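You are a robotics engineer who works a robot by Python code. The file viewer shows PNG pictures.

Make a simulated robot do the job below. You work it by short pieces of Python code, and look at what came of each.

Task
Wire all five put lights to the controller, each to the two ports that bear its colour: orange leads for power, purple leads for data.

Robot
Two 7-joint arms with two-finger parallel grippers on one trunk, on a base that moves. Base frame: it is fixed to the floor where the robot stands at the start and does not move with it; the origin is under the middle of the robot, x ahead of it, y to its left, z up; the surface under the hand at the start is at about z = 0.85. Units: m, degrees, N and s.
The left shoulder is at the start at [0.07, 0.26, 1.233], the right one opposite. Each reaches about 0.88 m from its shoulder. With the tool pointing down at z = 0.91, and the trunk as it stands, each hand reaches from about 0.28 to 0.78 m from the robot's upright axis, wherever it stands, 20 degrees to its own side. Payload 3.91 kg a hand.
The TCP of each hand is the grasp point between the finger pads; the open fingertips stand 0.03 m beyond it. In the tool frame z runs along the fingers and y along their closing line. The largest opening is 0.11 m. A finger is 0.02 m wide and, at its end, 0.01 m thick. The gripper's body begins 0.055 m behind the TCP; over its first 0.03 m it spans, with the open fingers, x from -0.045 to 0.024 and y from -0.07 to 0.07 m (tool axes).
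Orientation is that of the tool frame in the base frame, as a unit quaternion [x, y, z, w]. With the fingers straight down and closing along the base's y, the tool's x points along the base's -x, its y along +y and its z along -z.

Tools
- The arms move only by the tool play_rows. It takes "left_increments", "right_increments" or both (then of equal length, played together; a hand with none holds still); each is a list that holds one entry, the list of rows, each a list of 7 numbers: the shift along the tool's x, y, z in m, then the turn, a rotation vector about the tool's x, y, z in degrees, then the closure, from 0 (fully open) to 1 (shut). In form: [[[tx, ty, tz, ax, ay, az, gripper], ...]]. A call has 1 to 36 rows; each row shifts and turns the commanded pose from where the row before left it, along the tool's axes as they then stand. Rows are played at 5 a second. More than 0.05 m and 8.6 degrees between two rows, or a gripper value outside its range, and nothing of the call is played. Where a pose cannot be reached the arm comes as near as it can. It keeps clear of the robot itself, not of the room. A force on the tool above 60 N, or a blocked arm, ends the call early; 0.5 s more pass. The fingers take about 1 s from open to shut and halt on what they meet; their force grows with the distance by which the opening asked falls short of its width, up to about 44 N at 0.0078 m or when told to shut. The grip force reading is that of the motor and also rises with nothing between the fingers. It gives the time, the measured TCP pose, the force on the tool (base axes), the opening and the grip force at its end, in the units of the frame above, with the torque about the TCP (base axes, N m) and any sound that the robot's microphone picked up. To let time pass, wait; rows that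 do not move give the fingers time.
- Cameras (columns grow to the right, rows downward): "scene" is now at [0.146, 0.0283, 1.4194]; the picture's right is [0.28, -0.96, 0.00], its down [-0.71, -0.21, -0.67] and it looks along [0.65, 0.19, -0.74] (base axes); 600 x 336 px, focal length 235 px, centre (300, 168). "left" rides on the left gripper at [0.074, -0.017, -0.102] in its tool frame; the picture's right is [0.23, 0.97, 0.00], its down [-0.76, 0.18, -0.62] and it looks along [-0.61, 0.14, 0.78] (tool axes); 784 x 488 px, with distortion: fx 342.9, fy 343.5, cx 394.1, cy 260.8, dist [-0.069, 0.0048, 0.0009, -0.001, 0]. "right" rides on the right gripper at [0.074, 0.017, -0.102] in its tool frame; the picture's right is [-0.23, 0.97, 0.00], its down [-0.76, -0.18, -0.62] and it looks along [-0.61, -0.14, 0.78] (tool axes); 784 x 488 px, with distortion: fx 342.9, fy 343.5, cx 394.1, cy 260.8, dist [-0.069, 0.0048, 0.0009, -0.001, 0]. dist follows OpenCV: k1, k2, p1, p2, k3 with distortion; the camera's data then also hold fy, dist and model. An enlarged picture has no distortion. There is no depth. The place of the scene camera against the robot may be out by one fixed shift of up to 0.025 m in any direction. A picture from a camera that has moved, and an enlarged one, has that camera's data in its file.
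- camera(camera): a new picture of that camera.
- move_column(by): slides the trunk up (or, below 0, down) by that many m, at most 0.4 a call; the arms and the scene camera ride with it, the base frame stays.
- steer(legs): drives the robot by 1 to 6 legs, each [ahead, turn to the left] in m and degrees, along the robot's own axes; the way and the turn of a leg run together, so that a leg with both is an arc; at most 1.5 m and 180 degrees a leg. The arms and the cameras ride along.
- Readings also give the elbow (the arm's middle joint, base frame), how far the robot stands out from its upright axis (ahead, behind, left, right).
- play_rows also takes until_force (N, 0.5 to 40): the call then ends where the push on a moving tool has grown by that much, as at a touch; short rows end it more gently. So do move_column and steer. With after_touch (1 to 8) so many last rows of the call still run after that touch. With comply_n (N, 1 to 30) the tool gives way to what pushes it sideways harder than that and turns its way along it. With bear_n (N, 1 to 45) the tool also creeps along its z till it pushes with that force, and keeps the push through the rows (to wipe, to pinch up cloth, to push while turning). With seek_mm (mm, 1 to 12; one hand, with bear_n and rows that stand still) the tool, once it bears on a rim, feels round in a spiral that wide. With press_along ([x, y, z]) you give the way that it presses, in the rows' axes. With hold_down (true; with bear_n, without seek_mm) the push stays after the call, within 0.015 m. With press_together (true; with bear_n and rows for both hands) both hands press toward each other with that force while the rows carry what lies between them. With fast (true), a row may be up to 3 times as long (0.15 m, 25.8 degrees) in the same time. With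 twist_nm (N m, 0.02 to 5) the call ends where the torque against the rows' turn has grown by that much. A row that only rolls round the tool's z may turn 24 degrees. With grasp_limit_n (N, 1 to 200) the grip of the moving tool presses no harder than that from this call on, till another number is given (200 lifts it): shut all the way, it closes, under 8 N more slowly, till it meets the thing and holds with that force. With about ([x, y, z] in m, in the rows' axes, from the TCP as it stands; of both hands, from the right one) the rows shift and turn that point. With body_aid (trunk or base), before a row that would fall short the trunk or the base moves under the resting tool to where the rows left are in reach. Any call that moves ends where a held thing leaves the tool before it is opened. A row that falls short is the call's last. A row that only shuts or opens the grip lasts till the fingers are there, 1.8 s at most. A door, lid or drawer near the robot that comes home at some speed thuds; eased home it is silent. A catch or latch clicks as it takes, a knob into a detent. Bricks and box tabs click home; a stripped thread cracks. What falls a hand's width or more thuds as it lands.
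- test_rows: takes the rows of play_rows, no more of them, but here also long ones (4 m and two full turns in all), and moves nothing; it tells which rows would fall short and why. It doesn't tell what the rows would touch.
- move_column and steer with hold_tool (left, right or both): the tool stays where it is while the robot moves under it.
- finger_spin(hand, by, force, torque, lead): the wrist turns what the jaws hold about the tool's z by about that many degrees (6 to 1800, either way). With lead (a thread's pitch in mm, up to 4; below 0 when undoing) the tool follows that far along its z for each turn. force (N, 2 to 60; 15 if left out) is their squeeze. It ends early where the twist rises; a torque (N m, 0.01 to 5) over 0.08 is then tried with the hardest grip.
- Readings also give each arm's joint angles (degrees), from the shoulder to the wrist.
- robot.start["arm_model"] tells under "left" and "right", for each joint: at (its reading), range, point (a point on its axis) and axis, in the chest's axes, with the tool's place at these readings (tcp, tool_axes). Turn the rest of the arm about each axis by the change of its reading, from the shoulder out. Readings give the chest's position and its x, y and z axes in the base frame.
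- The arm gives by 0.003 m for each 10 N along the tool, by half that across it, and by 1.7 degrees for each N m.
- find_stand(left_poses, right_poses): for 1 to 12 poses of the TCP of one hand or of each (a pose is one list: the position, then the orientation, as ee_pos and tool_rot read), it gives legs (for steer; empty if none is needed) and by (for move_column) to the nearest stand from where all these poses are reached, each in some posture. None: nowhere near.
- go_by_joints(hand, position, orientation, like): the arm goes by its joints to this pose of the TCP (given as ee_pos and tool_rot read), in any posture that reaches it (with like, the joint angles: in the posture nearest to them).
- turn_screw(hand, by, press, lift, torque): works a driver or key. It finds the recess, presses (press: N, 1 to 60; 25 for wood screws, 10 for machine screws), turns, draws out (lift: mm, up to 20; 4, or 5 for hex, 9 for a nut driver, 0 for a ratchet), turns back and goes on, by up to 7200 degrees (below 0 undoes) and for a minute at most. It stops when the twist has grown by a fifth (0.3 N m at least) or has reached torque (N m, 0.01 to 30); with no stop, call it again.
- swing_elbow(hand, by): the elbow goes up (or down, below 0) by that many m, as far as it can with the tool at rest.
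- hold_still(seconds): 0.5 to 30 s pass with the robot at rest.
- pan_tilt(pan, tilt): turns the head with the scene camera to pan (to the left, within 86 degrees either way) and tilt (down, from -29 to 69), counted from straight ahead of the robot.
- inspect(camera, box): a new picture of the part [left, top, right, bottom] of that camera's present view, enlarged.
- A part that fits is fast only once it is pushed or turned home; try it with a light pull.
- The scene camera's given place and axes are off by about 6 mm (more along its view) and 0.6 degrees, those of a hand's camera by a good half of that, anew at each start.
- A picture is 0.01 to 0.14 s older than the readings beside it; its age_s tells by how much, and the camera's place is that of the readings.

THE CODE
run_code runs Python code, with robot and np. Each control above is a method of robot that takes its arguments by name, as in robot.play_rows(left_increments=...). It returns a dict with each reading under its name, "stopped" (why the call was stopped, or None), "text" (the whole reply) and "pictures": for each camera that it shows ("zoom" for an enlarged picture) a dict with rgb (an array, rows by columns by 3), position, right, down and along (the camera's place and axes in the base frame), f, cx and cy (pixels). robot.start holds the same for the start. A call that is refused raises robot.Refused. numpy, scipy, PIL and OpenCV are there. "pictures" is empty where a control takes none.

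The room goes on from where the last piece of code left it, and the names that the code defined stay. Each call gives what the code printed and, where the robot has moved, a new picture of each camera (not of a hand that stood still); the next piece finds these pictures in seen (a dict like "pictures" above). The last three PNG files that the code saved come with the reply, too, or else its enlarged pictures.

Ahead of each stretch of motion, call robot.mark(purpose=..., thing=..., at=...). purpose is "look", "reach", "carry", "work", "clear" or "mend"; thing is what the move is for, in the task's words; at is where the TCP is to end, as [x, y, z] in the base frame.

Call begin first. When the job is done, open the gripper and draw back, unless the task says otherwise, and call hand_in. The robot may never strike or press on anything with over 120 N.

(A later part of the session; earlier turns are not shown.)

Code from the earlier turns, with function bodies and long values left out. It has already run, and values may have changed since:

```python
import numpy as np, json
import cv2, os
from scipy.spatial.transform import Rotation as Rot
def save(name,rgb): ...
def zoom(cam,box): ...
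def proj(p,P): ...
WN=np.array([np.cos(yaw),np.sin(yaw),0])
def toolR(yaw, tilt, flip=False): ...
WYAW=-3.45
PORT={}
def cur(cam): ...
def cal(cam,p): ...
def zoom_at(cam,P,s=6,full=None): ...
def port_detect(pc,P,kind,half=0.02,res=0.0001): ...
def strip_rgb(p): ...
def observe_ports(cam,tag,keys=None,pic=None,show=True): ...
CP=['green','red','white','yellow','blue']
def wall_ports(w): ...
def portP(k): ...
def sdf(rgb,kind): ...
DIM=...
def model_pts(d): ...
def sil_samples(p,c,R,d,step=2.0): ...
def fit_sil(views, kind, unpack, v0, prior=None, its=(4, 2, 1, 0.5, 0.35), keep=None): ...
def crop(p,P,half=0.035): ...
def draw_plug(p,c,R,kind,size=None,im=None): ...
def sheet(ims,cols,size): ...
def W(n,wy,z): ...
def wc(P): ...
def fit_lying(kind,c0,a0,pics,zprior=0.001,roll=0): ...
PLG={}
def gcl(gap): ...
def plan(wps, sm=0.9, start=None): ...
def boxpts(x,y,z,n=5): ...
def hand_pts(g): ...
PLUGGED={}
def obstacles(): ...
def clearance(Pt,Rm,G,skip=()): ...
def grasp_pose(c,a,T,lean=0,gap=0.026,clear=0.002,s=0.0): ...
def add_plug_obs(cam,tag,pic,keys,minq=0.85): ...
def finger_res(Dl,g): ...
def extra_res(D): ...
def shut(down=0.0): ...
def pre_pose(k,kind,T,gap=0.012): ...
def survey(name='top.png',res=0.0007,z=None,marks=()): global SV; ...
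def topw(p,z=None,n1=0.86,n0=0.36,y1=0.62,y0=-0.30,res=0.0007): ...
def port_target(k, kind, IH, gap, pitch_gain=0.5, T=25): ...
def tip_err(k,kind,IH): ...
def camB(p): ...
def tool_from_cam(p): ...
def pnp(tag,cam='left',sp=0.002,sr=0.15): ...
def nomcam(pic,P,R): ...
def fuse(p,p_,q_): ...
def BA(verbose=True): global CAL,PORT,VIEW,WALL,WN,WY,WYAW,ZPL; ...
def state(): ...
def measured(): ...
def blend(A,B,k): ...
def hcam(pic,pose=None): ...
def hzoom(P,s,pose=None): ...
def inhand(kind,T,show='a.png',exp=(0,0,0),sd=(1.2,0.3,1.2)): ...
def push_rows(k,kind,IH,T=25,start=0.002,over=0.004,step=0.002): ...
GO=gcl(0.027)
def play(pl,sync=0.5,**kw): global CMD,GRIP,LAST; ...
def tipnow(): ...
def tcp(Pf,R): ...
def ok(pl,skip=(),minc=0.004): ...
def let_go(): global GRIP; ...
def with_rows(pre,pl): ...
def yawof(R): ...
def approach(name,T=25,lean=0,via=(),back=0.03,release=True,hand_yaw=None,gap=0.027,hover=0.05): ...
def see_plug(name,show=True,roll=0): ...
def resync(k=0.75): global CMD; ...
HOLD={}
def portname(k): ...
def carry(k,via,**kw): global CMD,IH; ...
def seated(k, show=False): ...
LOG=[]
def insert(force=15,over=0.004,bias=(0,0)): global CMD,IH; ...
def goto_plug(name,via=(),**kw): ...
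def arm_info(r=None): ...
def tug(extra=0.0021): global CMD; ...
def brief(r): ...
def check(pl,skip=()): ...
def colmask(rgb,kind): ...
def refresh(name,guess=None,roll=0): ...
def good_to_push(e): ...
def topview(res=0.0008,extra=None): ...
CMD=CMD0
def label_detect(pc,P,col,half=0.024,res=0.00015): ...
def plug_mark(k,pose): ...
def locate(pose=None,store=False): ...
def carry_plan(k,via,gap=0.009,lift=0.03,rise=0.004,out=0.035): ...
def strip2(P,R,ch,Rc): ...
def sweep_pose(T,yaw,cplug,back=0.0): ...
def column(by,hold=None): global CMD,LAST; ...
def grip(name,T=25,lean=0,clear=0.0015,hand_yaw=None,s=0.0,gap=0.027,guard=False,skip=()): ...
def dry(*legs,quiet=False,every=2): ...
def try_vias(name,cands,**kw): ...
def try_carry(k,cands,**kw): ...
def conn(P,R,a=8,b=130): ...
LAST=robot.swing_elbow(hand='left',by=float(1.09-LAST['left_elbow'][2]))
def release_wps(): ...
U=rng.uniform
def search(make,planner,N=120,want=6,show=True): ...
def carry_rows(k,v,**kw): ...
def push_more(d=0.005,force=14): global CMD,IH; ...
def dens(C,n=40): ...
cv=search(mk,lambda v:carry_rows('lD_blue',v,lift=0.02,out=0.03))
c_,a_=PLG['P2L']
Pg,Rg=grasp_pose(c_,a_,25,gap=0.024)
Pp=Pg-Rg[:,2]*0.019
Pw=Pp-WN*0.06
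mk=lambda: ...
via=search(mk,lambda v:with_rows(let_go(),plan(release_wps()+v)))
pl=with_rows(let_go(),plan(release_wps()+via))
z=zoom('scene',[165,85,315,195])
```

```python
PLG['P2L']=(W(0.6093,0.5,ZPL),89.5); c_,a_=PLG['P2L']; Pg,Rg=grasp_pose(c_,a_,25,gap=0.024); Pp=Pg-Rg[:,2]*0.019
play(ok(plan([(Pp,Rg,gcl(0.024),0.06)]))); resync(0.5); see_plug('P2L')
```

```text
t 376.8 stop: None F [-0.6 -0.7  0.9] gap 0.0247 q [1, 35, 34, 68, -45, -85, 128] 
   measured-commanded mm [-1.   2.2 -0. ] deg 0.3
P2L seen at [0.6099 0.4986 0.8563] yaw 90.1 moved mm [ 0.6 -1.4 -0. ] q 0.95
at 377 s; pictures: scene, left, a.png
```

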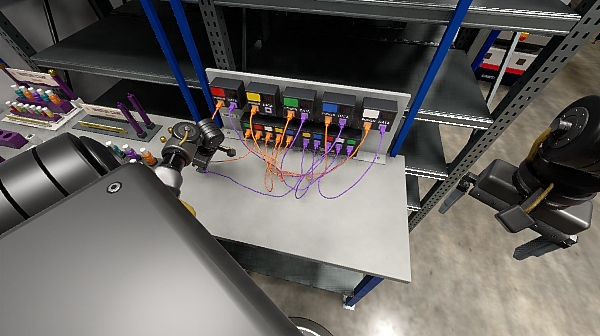

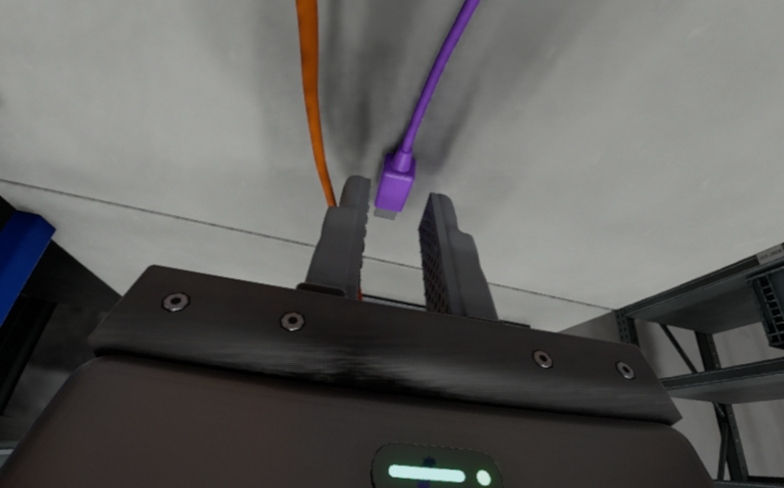

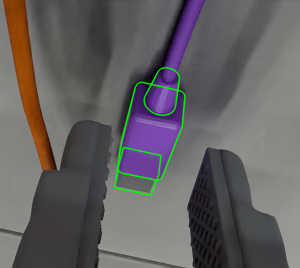

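```python
grip('P2L',gap=0.024)
mk=lambda:[(W(0.585,0.475,0.88),toolR(88,25),1,0.08),(W(0.53,0.45,0.895),toolR(U(78,84),26),1,0.12),(W(U(0.51,0.53),U(0.32,0.36),U(0.96,0.99)),toolR(U(35,55),U(30,42)),1,0.18),(W(U(0.62,0.66),U(0.268,0.275),U(1.035,1.05)),toolR(U(-2,8),U(32,42)),1,0.18)]
cv=search(mk,lambda v:carry_rows('lD_yellow',v,lift=0.012,out=0.025))
if cv:
    e=carry('lD_yellow',cv,lift=0.012,out=0.025); arm_info()
    if good_to_push(e) and np.linalg.norm(LAST['left_force'])<2.5: insert(force=22,over=0.0055)
topview()
```

```text
t 378.5 stop: None F [-0.1  1.1 -0.9] gap 0.0137 q [1, 37, 28, 63, -41, -81, 128] 
   measured-commanded mm [-0.1 -0.7  0.3] deg 0.5
6 good of 6 
23 [([0.585, 0.475, 0.88], 88, 25), ([0.53, 0.45, 0.895], 80, 26), ([0.513, 0.338, 0.99], 47, 37), ([0.66, 0.274, 1.05], 8, 39)]
t 383.4 stop: None F [ 1.1  0.2 -0.1] gap 0.0137 q [32, 12, 54, 90, -54, -99, 25] 
located by [0, 4, 3] shift [-0.2 -0.6  0.3] cost 1.0
in hand: shift mm [ 0.84 -0.26  1.09] yaw,pitch,roll [ 0.1 -0.1 -0.1] q 0.96 0.098
tip vs port mm: depth -9.1 left -1.3 up -0.2 | axis yaw 0.1 up 0.1
elbow [0.418 0.185 1.128] w5 [0.609 0.296 1.207] w6 [0.666 0.264 1.247] fk err 1.4
t 386.0 stop: None F [-15.   -0.9   0.8] gap 0.0137 q [32, 17, 48, 83, -51, -96, 28] {'heard': 'snap'}
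   measured-commanded mm [-6.3  0.1  1.5] deg 0.7
located by [0, 4, 4] shift [ 0.2 -0.2  0. ] cost 2.6
in hand: shift mm [ 0.73 -0.23  1.13] yaw,pitch,roll [ 0.2 -0.1 -0.1] q 0.98 0.078
tip vs port mm: depth 10.9 left 0.1 up 1.1 | axis yaw 0.3 up -0.6
t 386.8 stop: None F [1.4 0.7 2.4] gap 0.0137 q [32, 16, 49, 85, -52, -96, 27] 
located by [0, 4, 4] shift [ 0.2  0.4 -0. ] cost 2.2
pull N -0.1, hand moved mm [-0.5 -0.  -0.6]
at 387 s; pictures: scene, left, a.png
```

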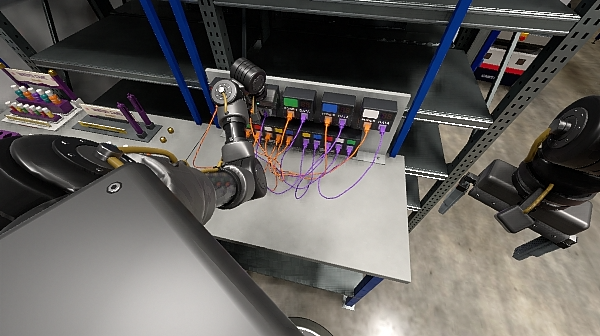

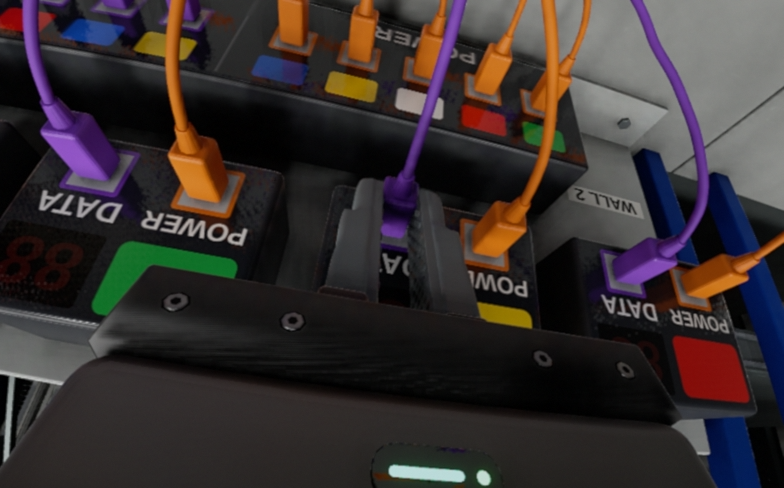

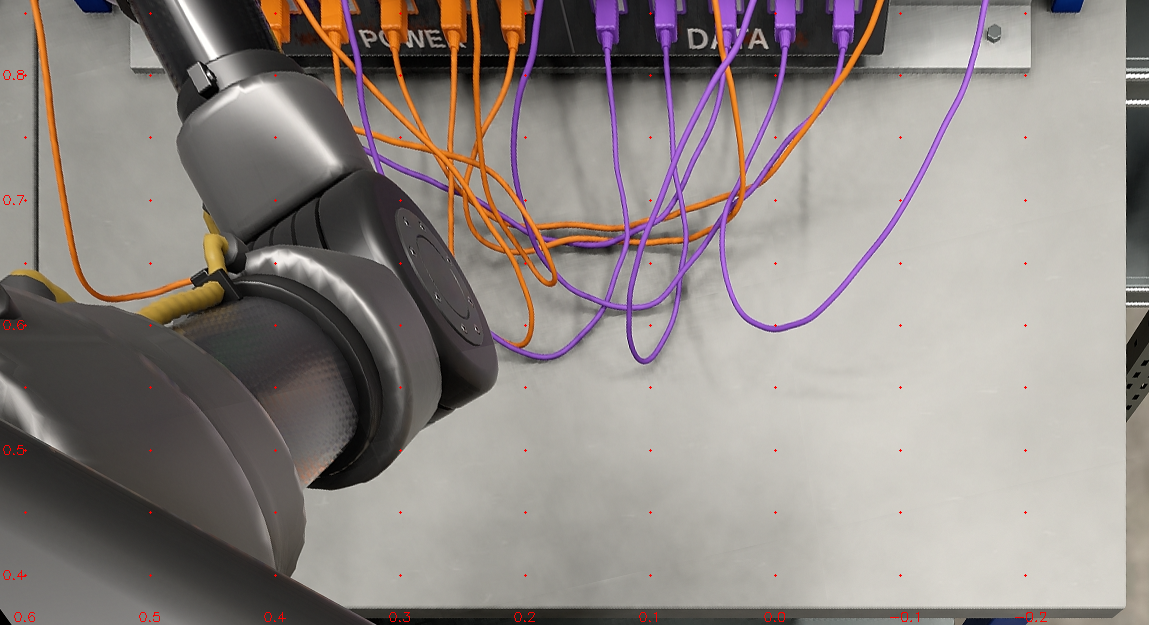

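```python
robot.mark(purpose='work',thing='light pull on the plug',at=CMD[0].tolist())
r=play([[*map(float,CMD[1].T@(-WN*0.0012)),0,0,0,1.]]+[[0.,0,0,0,0,0,1.]]*2,sync=0); B=locate(measured()); print('pull',np.array(r['left_mean force'])@WN,wc(B[0]-HOLD['A'][0])*1e3)
CMD=(B[0]-WN*0.0003,blend(CMD,B,0.8)[1])
mk=lambda:[(W(U(0.65,0.67),U(0.27,0.29),U(1.068,1.08)),toolR(U(-5,5),U(36,46)),GO,0.16),(W(U(0.47,0.52),U(0.40,0.46),U(1.0,1.06)),toolR(U(-20,5),U(45,62)),0.0,0.2)]
via=search(mk,lambda v:with_rows(let_go(),plan(release_wps()+v)))
pl=with_rows(let_go(),plan(release_wps()+via)); ok(pl,skip=('plug_lD_yellow',))
robot.mark(purpose='clear',thing='plug in the '+portname('lD_yellow'),at=tcp(*via[-1][:2])); play(pl); arm_info()
survey(None); u=proj(SV,np.array([W(0.8,0.55,1.15),W(0.52,-0.22,0.85),W(0.52,0.55,0.85),W(0.8,-0.22,1.15)])); x0,y0=np.maximum(0,u.min(0)).astype(int); x1,y1=u.max(0).astype(int)
save('a.png',SV['rgb'][y0:y1,x0:x1])
```

```text
t 387.5 stop: None F [5.5 2.2 2.8] gap 0.0137 q [32, 16, 49, 85, -52, -96, 27] 
located by [0, 4, 4] shift [ 0.  -0.4  0.4] cost 2.4
pull 4.657446780173576 [-0.6096  0.0542 -0.7539]
6 good of 21 
15 [([0.669, 0.282, 1.073], -4, 40), ([0.513, 0.418, 1.019], -5, 49)]
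15 rows; every row is in reach ; clear mm {'lyellow': 7.1}
t 391.9 stop: None F [ 0.8 -0.3  0.8] gap 0.1101 q [54, 12, 131, 124, -3, -112, -112] 
   measured-commanded mm [-2.   1.5  2.2] deg 0.5
elbow [0.485 0.148 1.2  ] w5 [0.383 0.357 1.168] w6 [0.345 0.424 1.167] fk err 0.9
at 392 s; pictures: scene, left, a.png
```

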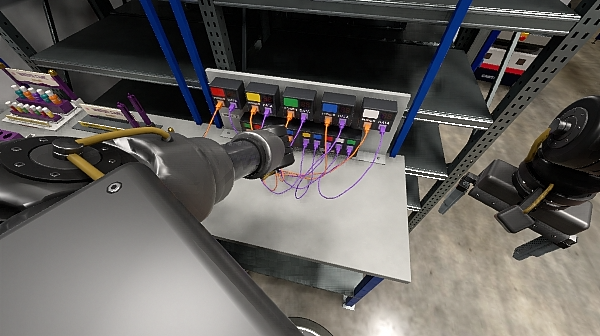

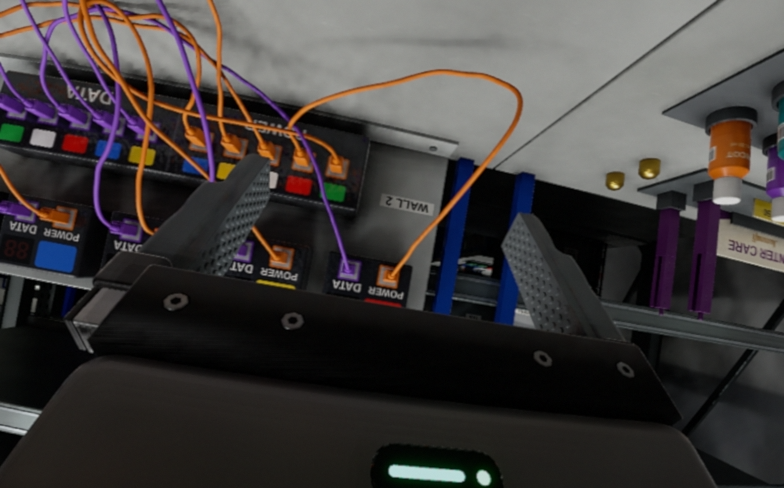

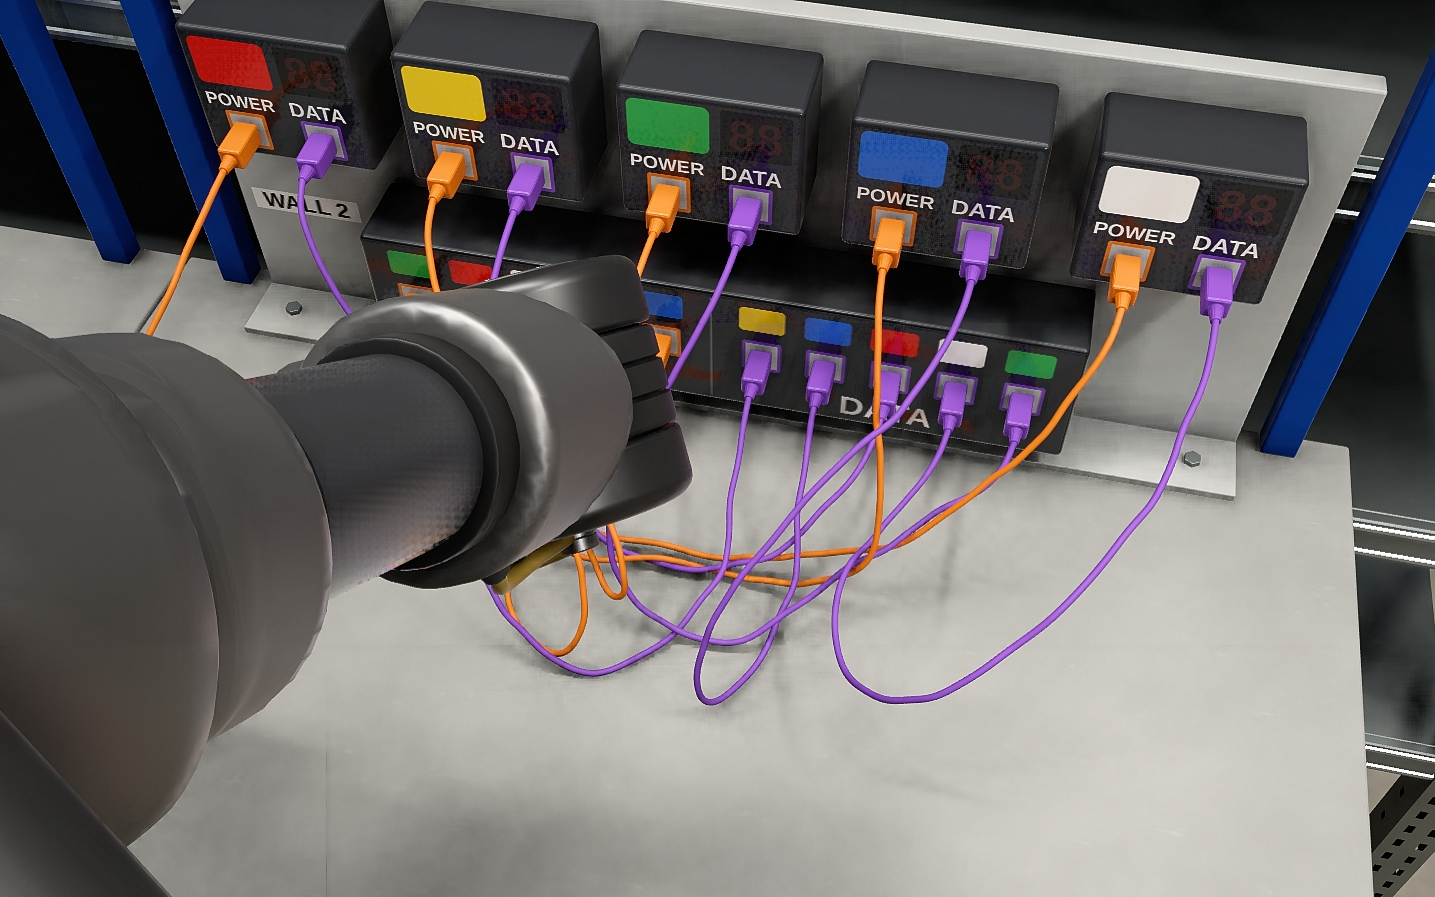

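```python
resync(1.0); CMD=locate(); Rw=Rot.from_euler('z',WYAW,degrees=True).as_matrix(); fs=cur('scene'); out={}; ims=[]
def depth_fit(zc,k):
    kind='O' if k[1]=='P' else 'P'; c0=portP(k)-WN*0.0143; zk=crop(zc,c0,0.025) or zc
    def un(v): return c0+Rw@v[:3]*1e-3,Rw@Rot.from_euler('ZYX',v[3:]*3,degrees=True).as_matrix(),DIM[kind]
    v,g,md=fit_sil([(zk,sdf(zk['rgb'],kind)+0.5)],kind,un,np.zeros(6),prior=lambda v:np.r_[v[0]/6,v[1]/2,v[2]/0.2,v[3]*3/1,v[4]*3/1,v[5]*3/6],its=(3,2,1,0.4))
    return round(float(v[0]),1),round(float(g),2),zk
for k in PORT:
    if k.startswith('cP'): continue
    d,g,zk=depth_fit(cal('scene',zoom_at('scene',portP(k),6,fs)),k); out[k]=(d,g)
print('scene',out); out={}
for k in ['cP_'+c for c in CP]+['lP_red','lD_red','lP_yellow']:
    zc=hcam(hzoom(portP(k),6)); d,g,zk=depth_fit(zc,k); out[k]=(d,g); ims.append(cv2.resize(zk['rgb'],(300,300),interpolation=cv2.INTER_CUBIC)[::-1,::-1])
print('left',out); save('a.png',sheet(ims,4,300))
print([(k,h) for k,e,h,f in LOG]); print(sorted((k,v) for k,v in PLUGGED.items()))
```

```text
located by [0, 3, 0] shift [-0.4 -0.1 -0.2] cost 0.4
scene {'cD_yellow': (-0.6, 0.59), 'cD_blue': (0.1, 0.66), 'cD_red': (5.0, 0.36), 'cD_white': (0.3, 0.74), 'cD_green': (-0.5, 0.71), 'lP_red': (-0.9, 0.66), 'lD_red': (-0.3, 0.75), 'lP_yellow': (0.2, 0.51), 'lD_yellow': (0.4, 0.48), 'lP_green': (0.5, 0.42), 'lD_green': (-0.3, 0.4), 'lP_blue': (-0.1, 0.54), 'lD_blue': (0.5, 0.57), 'lP_white': (-1.6, 0.84), 'lD_white': (-0.2, 0.81)}
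left {'cP_green': (0.6, 0.75), 'cP_red': (-0.3, 0.89), 'cP_white': (-0.3, 0.71), 'cP_yellow': (0.3, 0.85), 'cP_blue': (-0.5, 0.75), 'lP_red': (-22.2, 0.84), 'lD_red': (-9.1, 0.73), 'lP_yellow': (-2.8, 0.86)}
[('cP_white', 'snap'), ('cP_green', 'snap'), ('cD_yellow', 'snap'), ('cD_red', 'snap'), ('cD_blue', 'snap'), ('cP_yellow', 'snap'), ('cD_green', 'snap'), ('cD_white', 'snap'), ('lP_blue', 'snap'), ('lP_white', 'snap'), ('lD_white', 'snap'), ('lD_green', 'snap'), ('cP_red', 'snap'), ('lD_red', 'snap'), ('lP_green', 'snap'), ('lP_red', None), ('lP_yellow', 'snap'), ('lD_blue', 'snap'), ('lD_yellow', 'snap')]
[('cD_blue', 'P3R'), ('cD_green', 'P4R'), ('cD_red', 'P1R'), ('cD_white', 'P5R'), ('cD_yellow', 'P2R'), ('cP_blue', 'O1L'), ('cP_green', 'O3R'), ('cP_red', 'O5L'), ('cP_white', 'O2L'), ('cP_yellow', 'O4L'), ('lD_blue', 'P3L'), ('lD_green', 'P4L'), ('lD_red', 'P1L'), ('lD_white', 'P5L'), ('lD_yellow', 'P2L'), ('lP_blue', 'O1R'), ('lP_green', 'O3L'), ('lP_red', 'O5R'), ('lP_white', 'O2R'), ('lP_yellow', 'O4R')]
at 392 s; pictures: a.png
```

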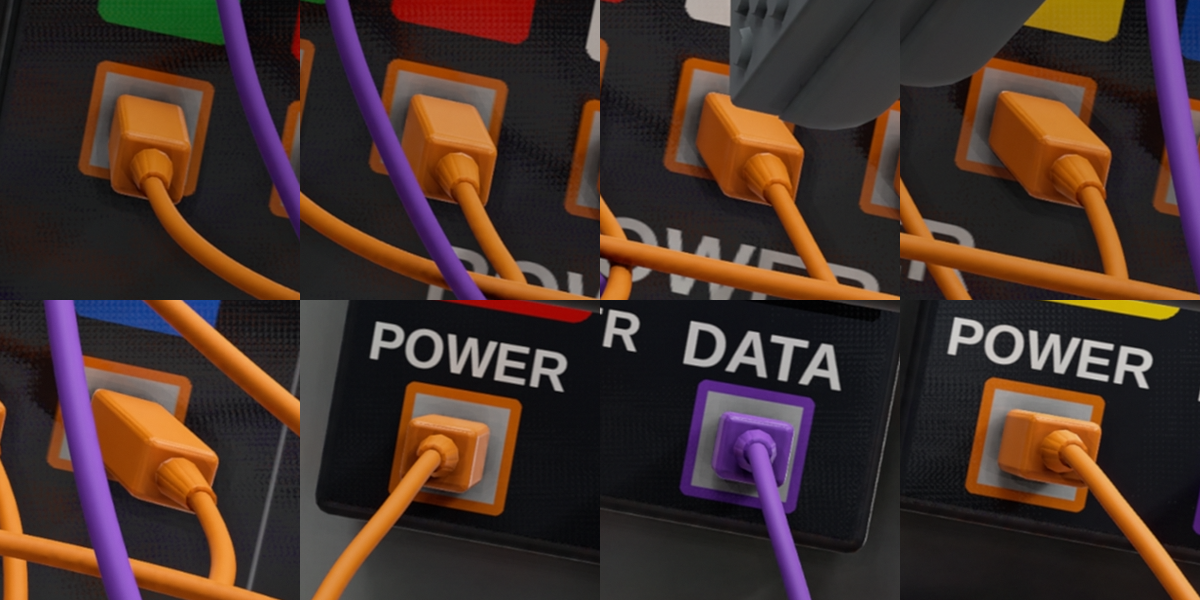

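```python
from PIL import Image
r = robot.camera(camera="scene")
print(r["text"][:1500])
p = r["pictures"]["scene"]
Image.fromarray(p["rgb"]).resize((1200,672), Image.LANCZOS).save("final_scene.png")
r2 = robot.camera(camera="left")
Image.fromarray(r2["pictures"]["left"]["rgb"]).save("final_left.png")
r3 = robot.camera(camera="right")
Image.fromarray(r3["pictures"]["right"]["rgb"]).save("final_right.png")
```

```text
taken
at 392 s; pictures: final_scene.png, final_left.png, final_right.png
```

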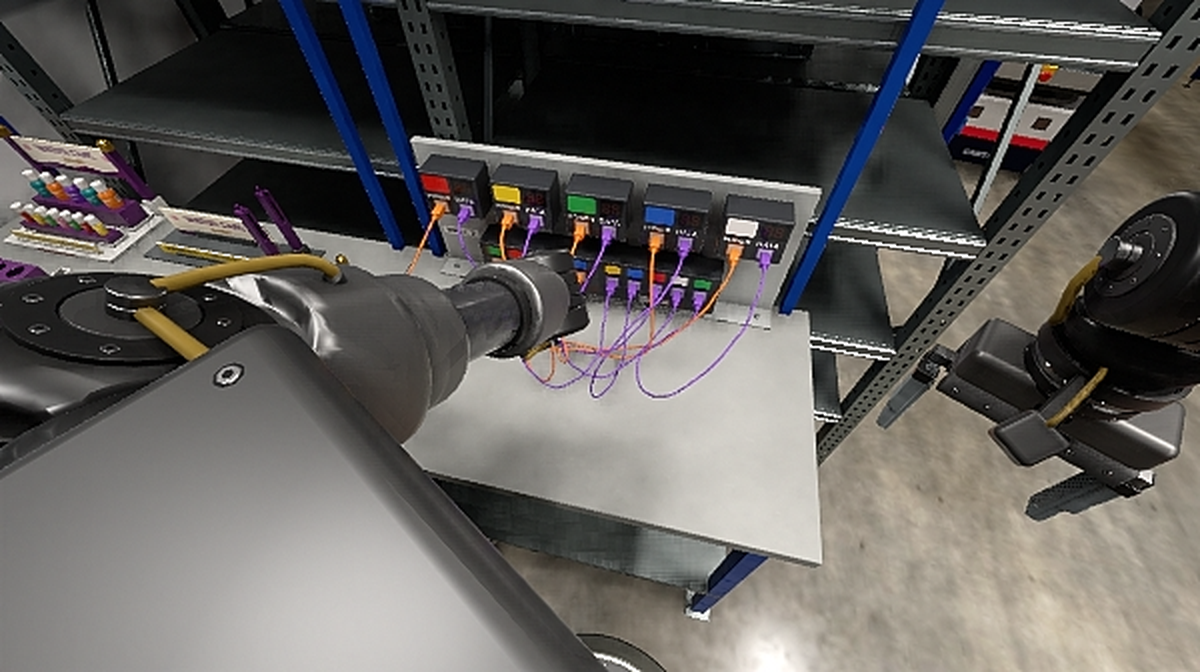

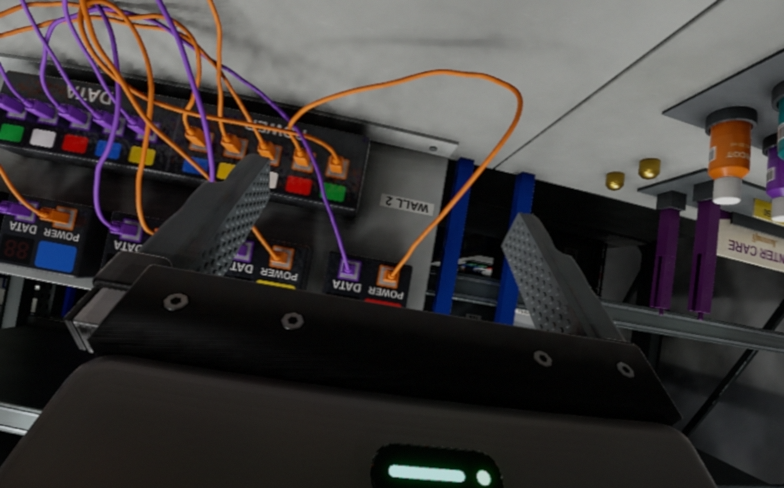

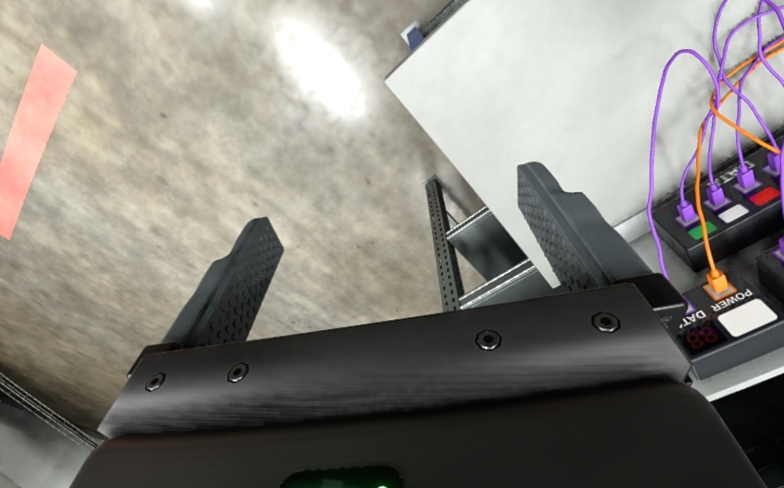

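```python
z1 = robot.inspect(camera="scene", box=[200,70,410,190])
Image.fromarray(z1["pictures"]["zoom"]["rgb"]).save("z1.png")
z2 = robot.inspect(camera="right", box=[640,130,784,350])
Image.fromarray(z2["pictures"]["zoom"]["rgb"]).rotate(180).save("z2.png")
z3 = robot.inspect(camera="left", box=[0,60,420,320])
Image.fromarray(z3["pictures"]["zoom"]["rgb"]).rotate(180).save("z3.png")
```

```text
at 392 s; pictures: z1.png, z2.png, z3.png
```

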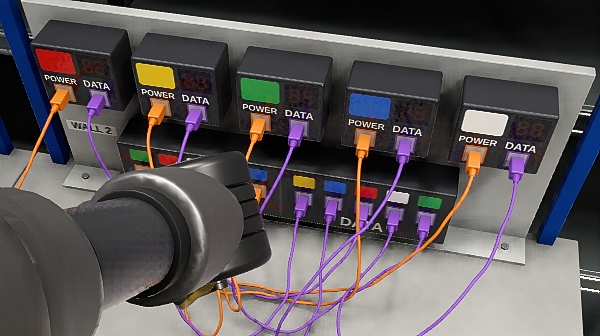

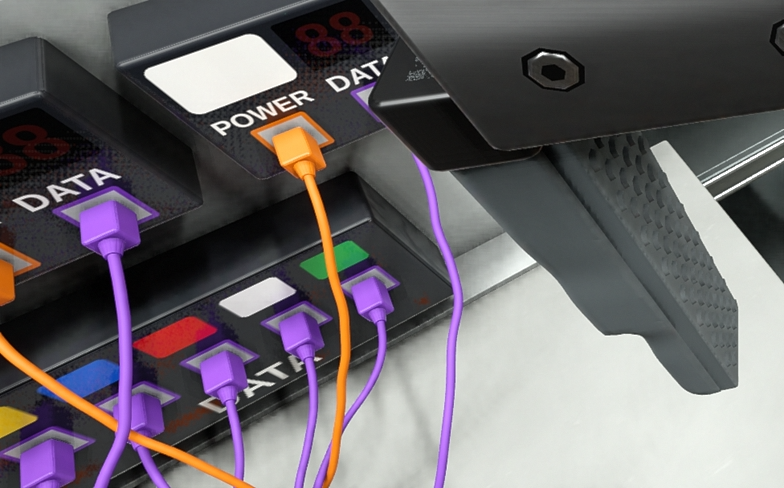

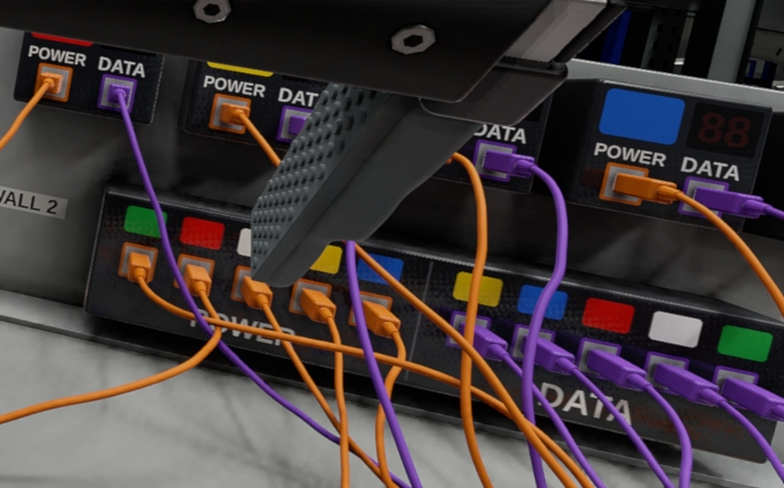

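Request:
hand_in()

```text
Handed in.
```

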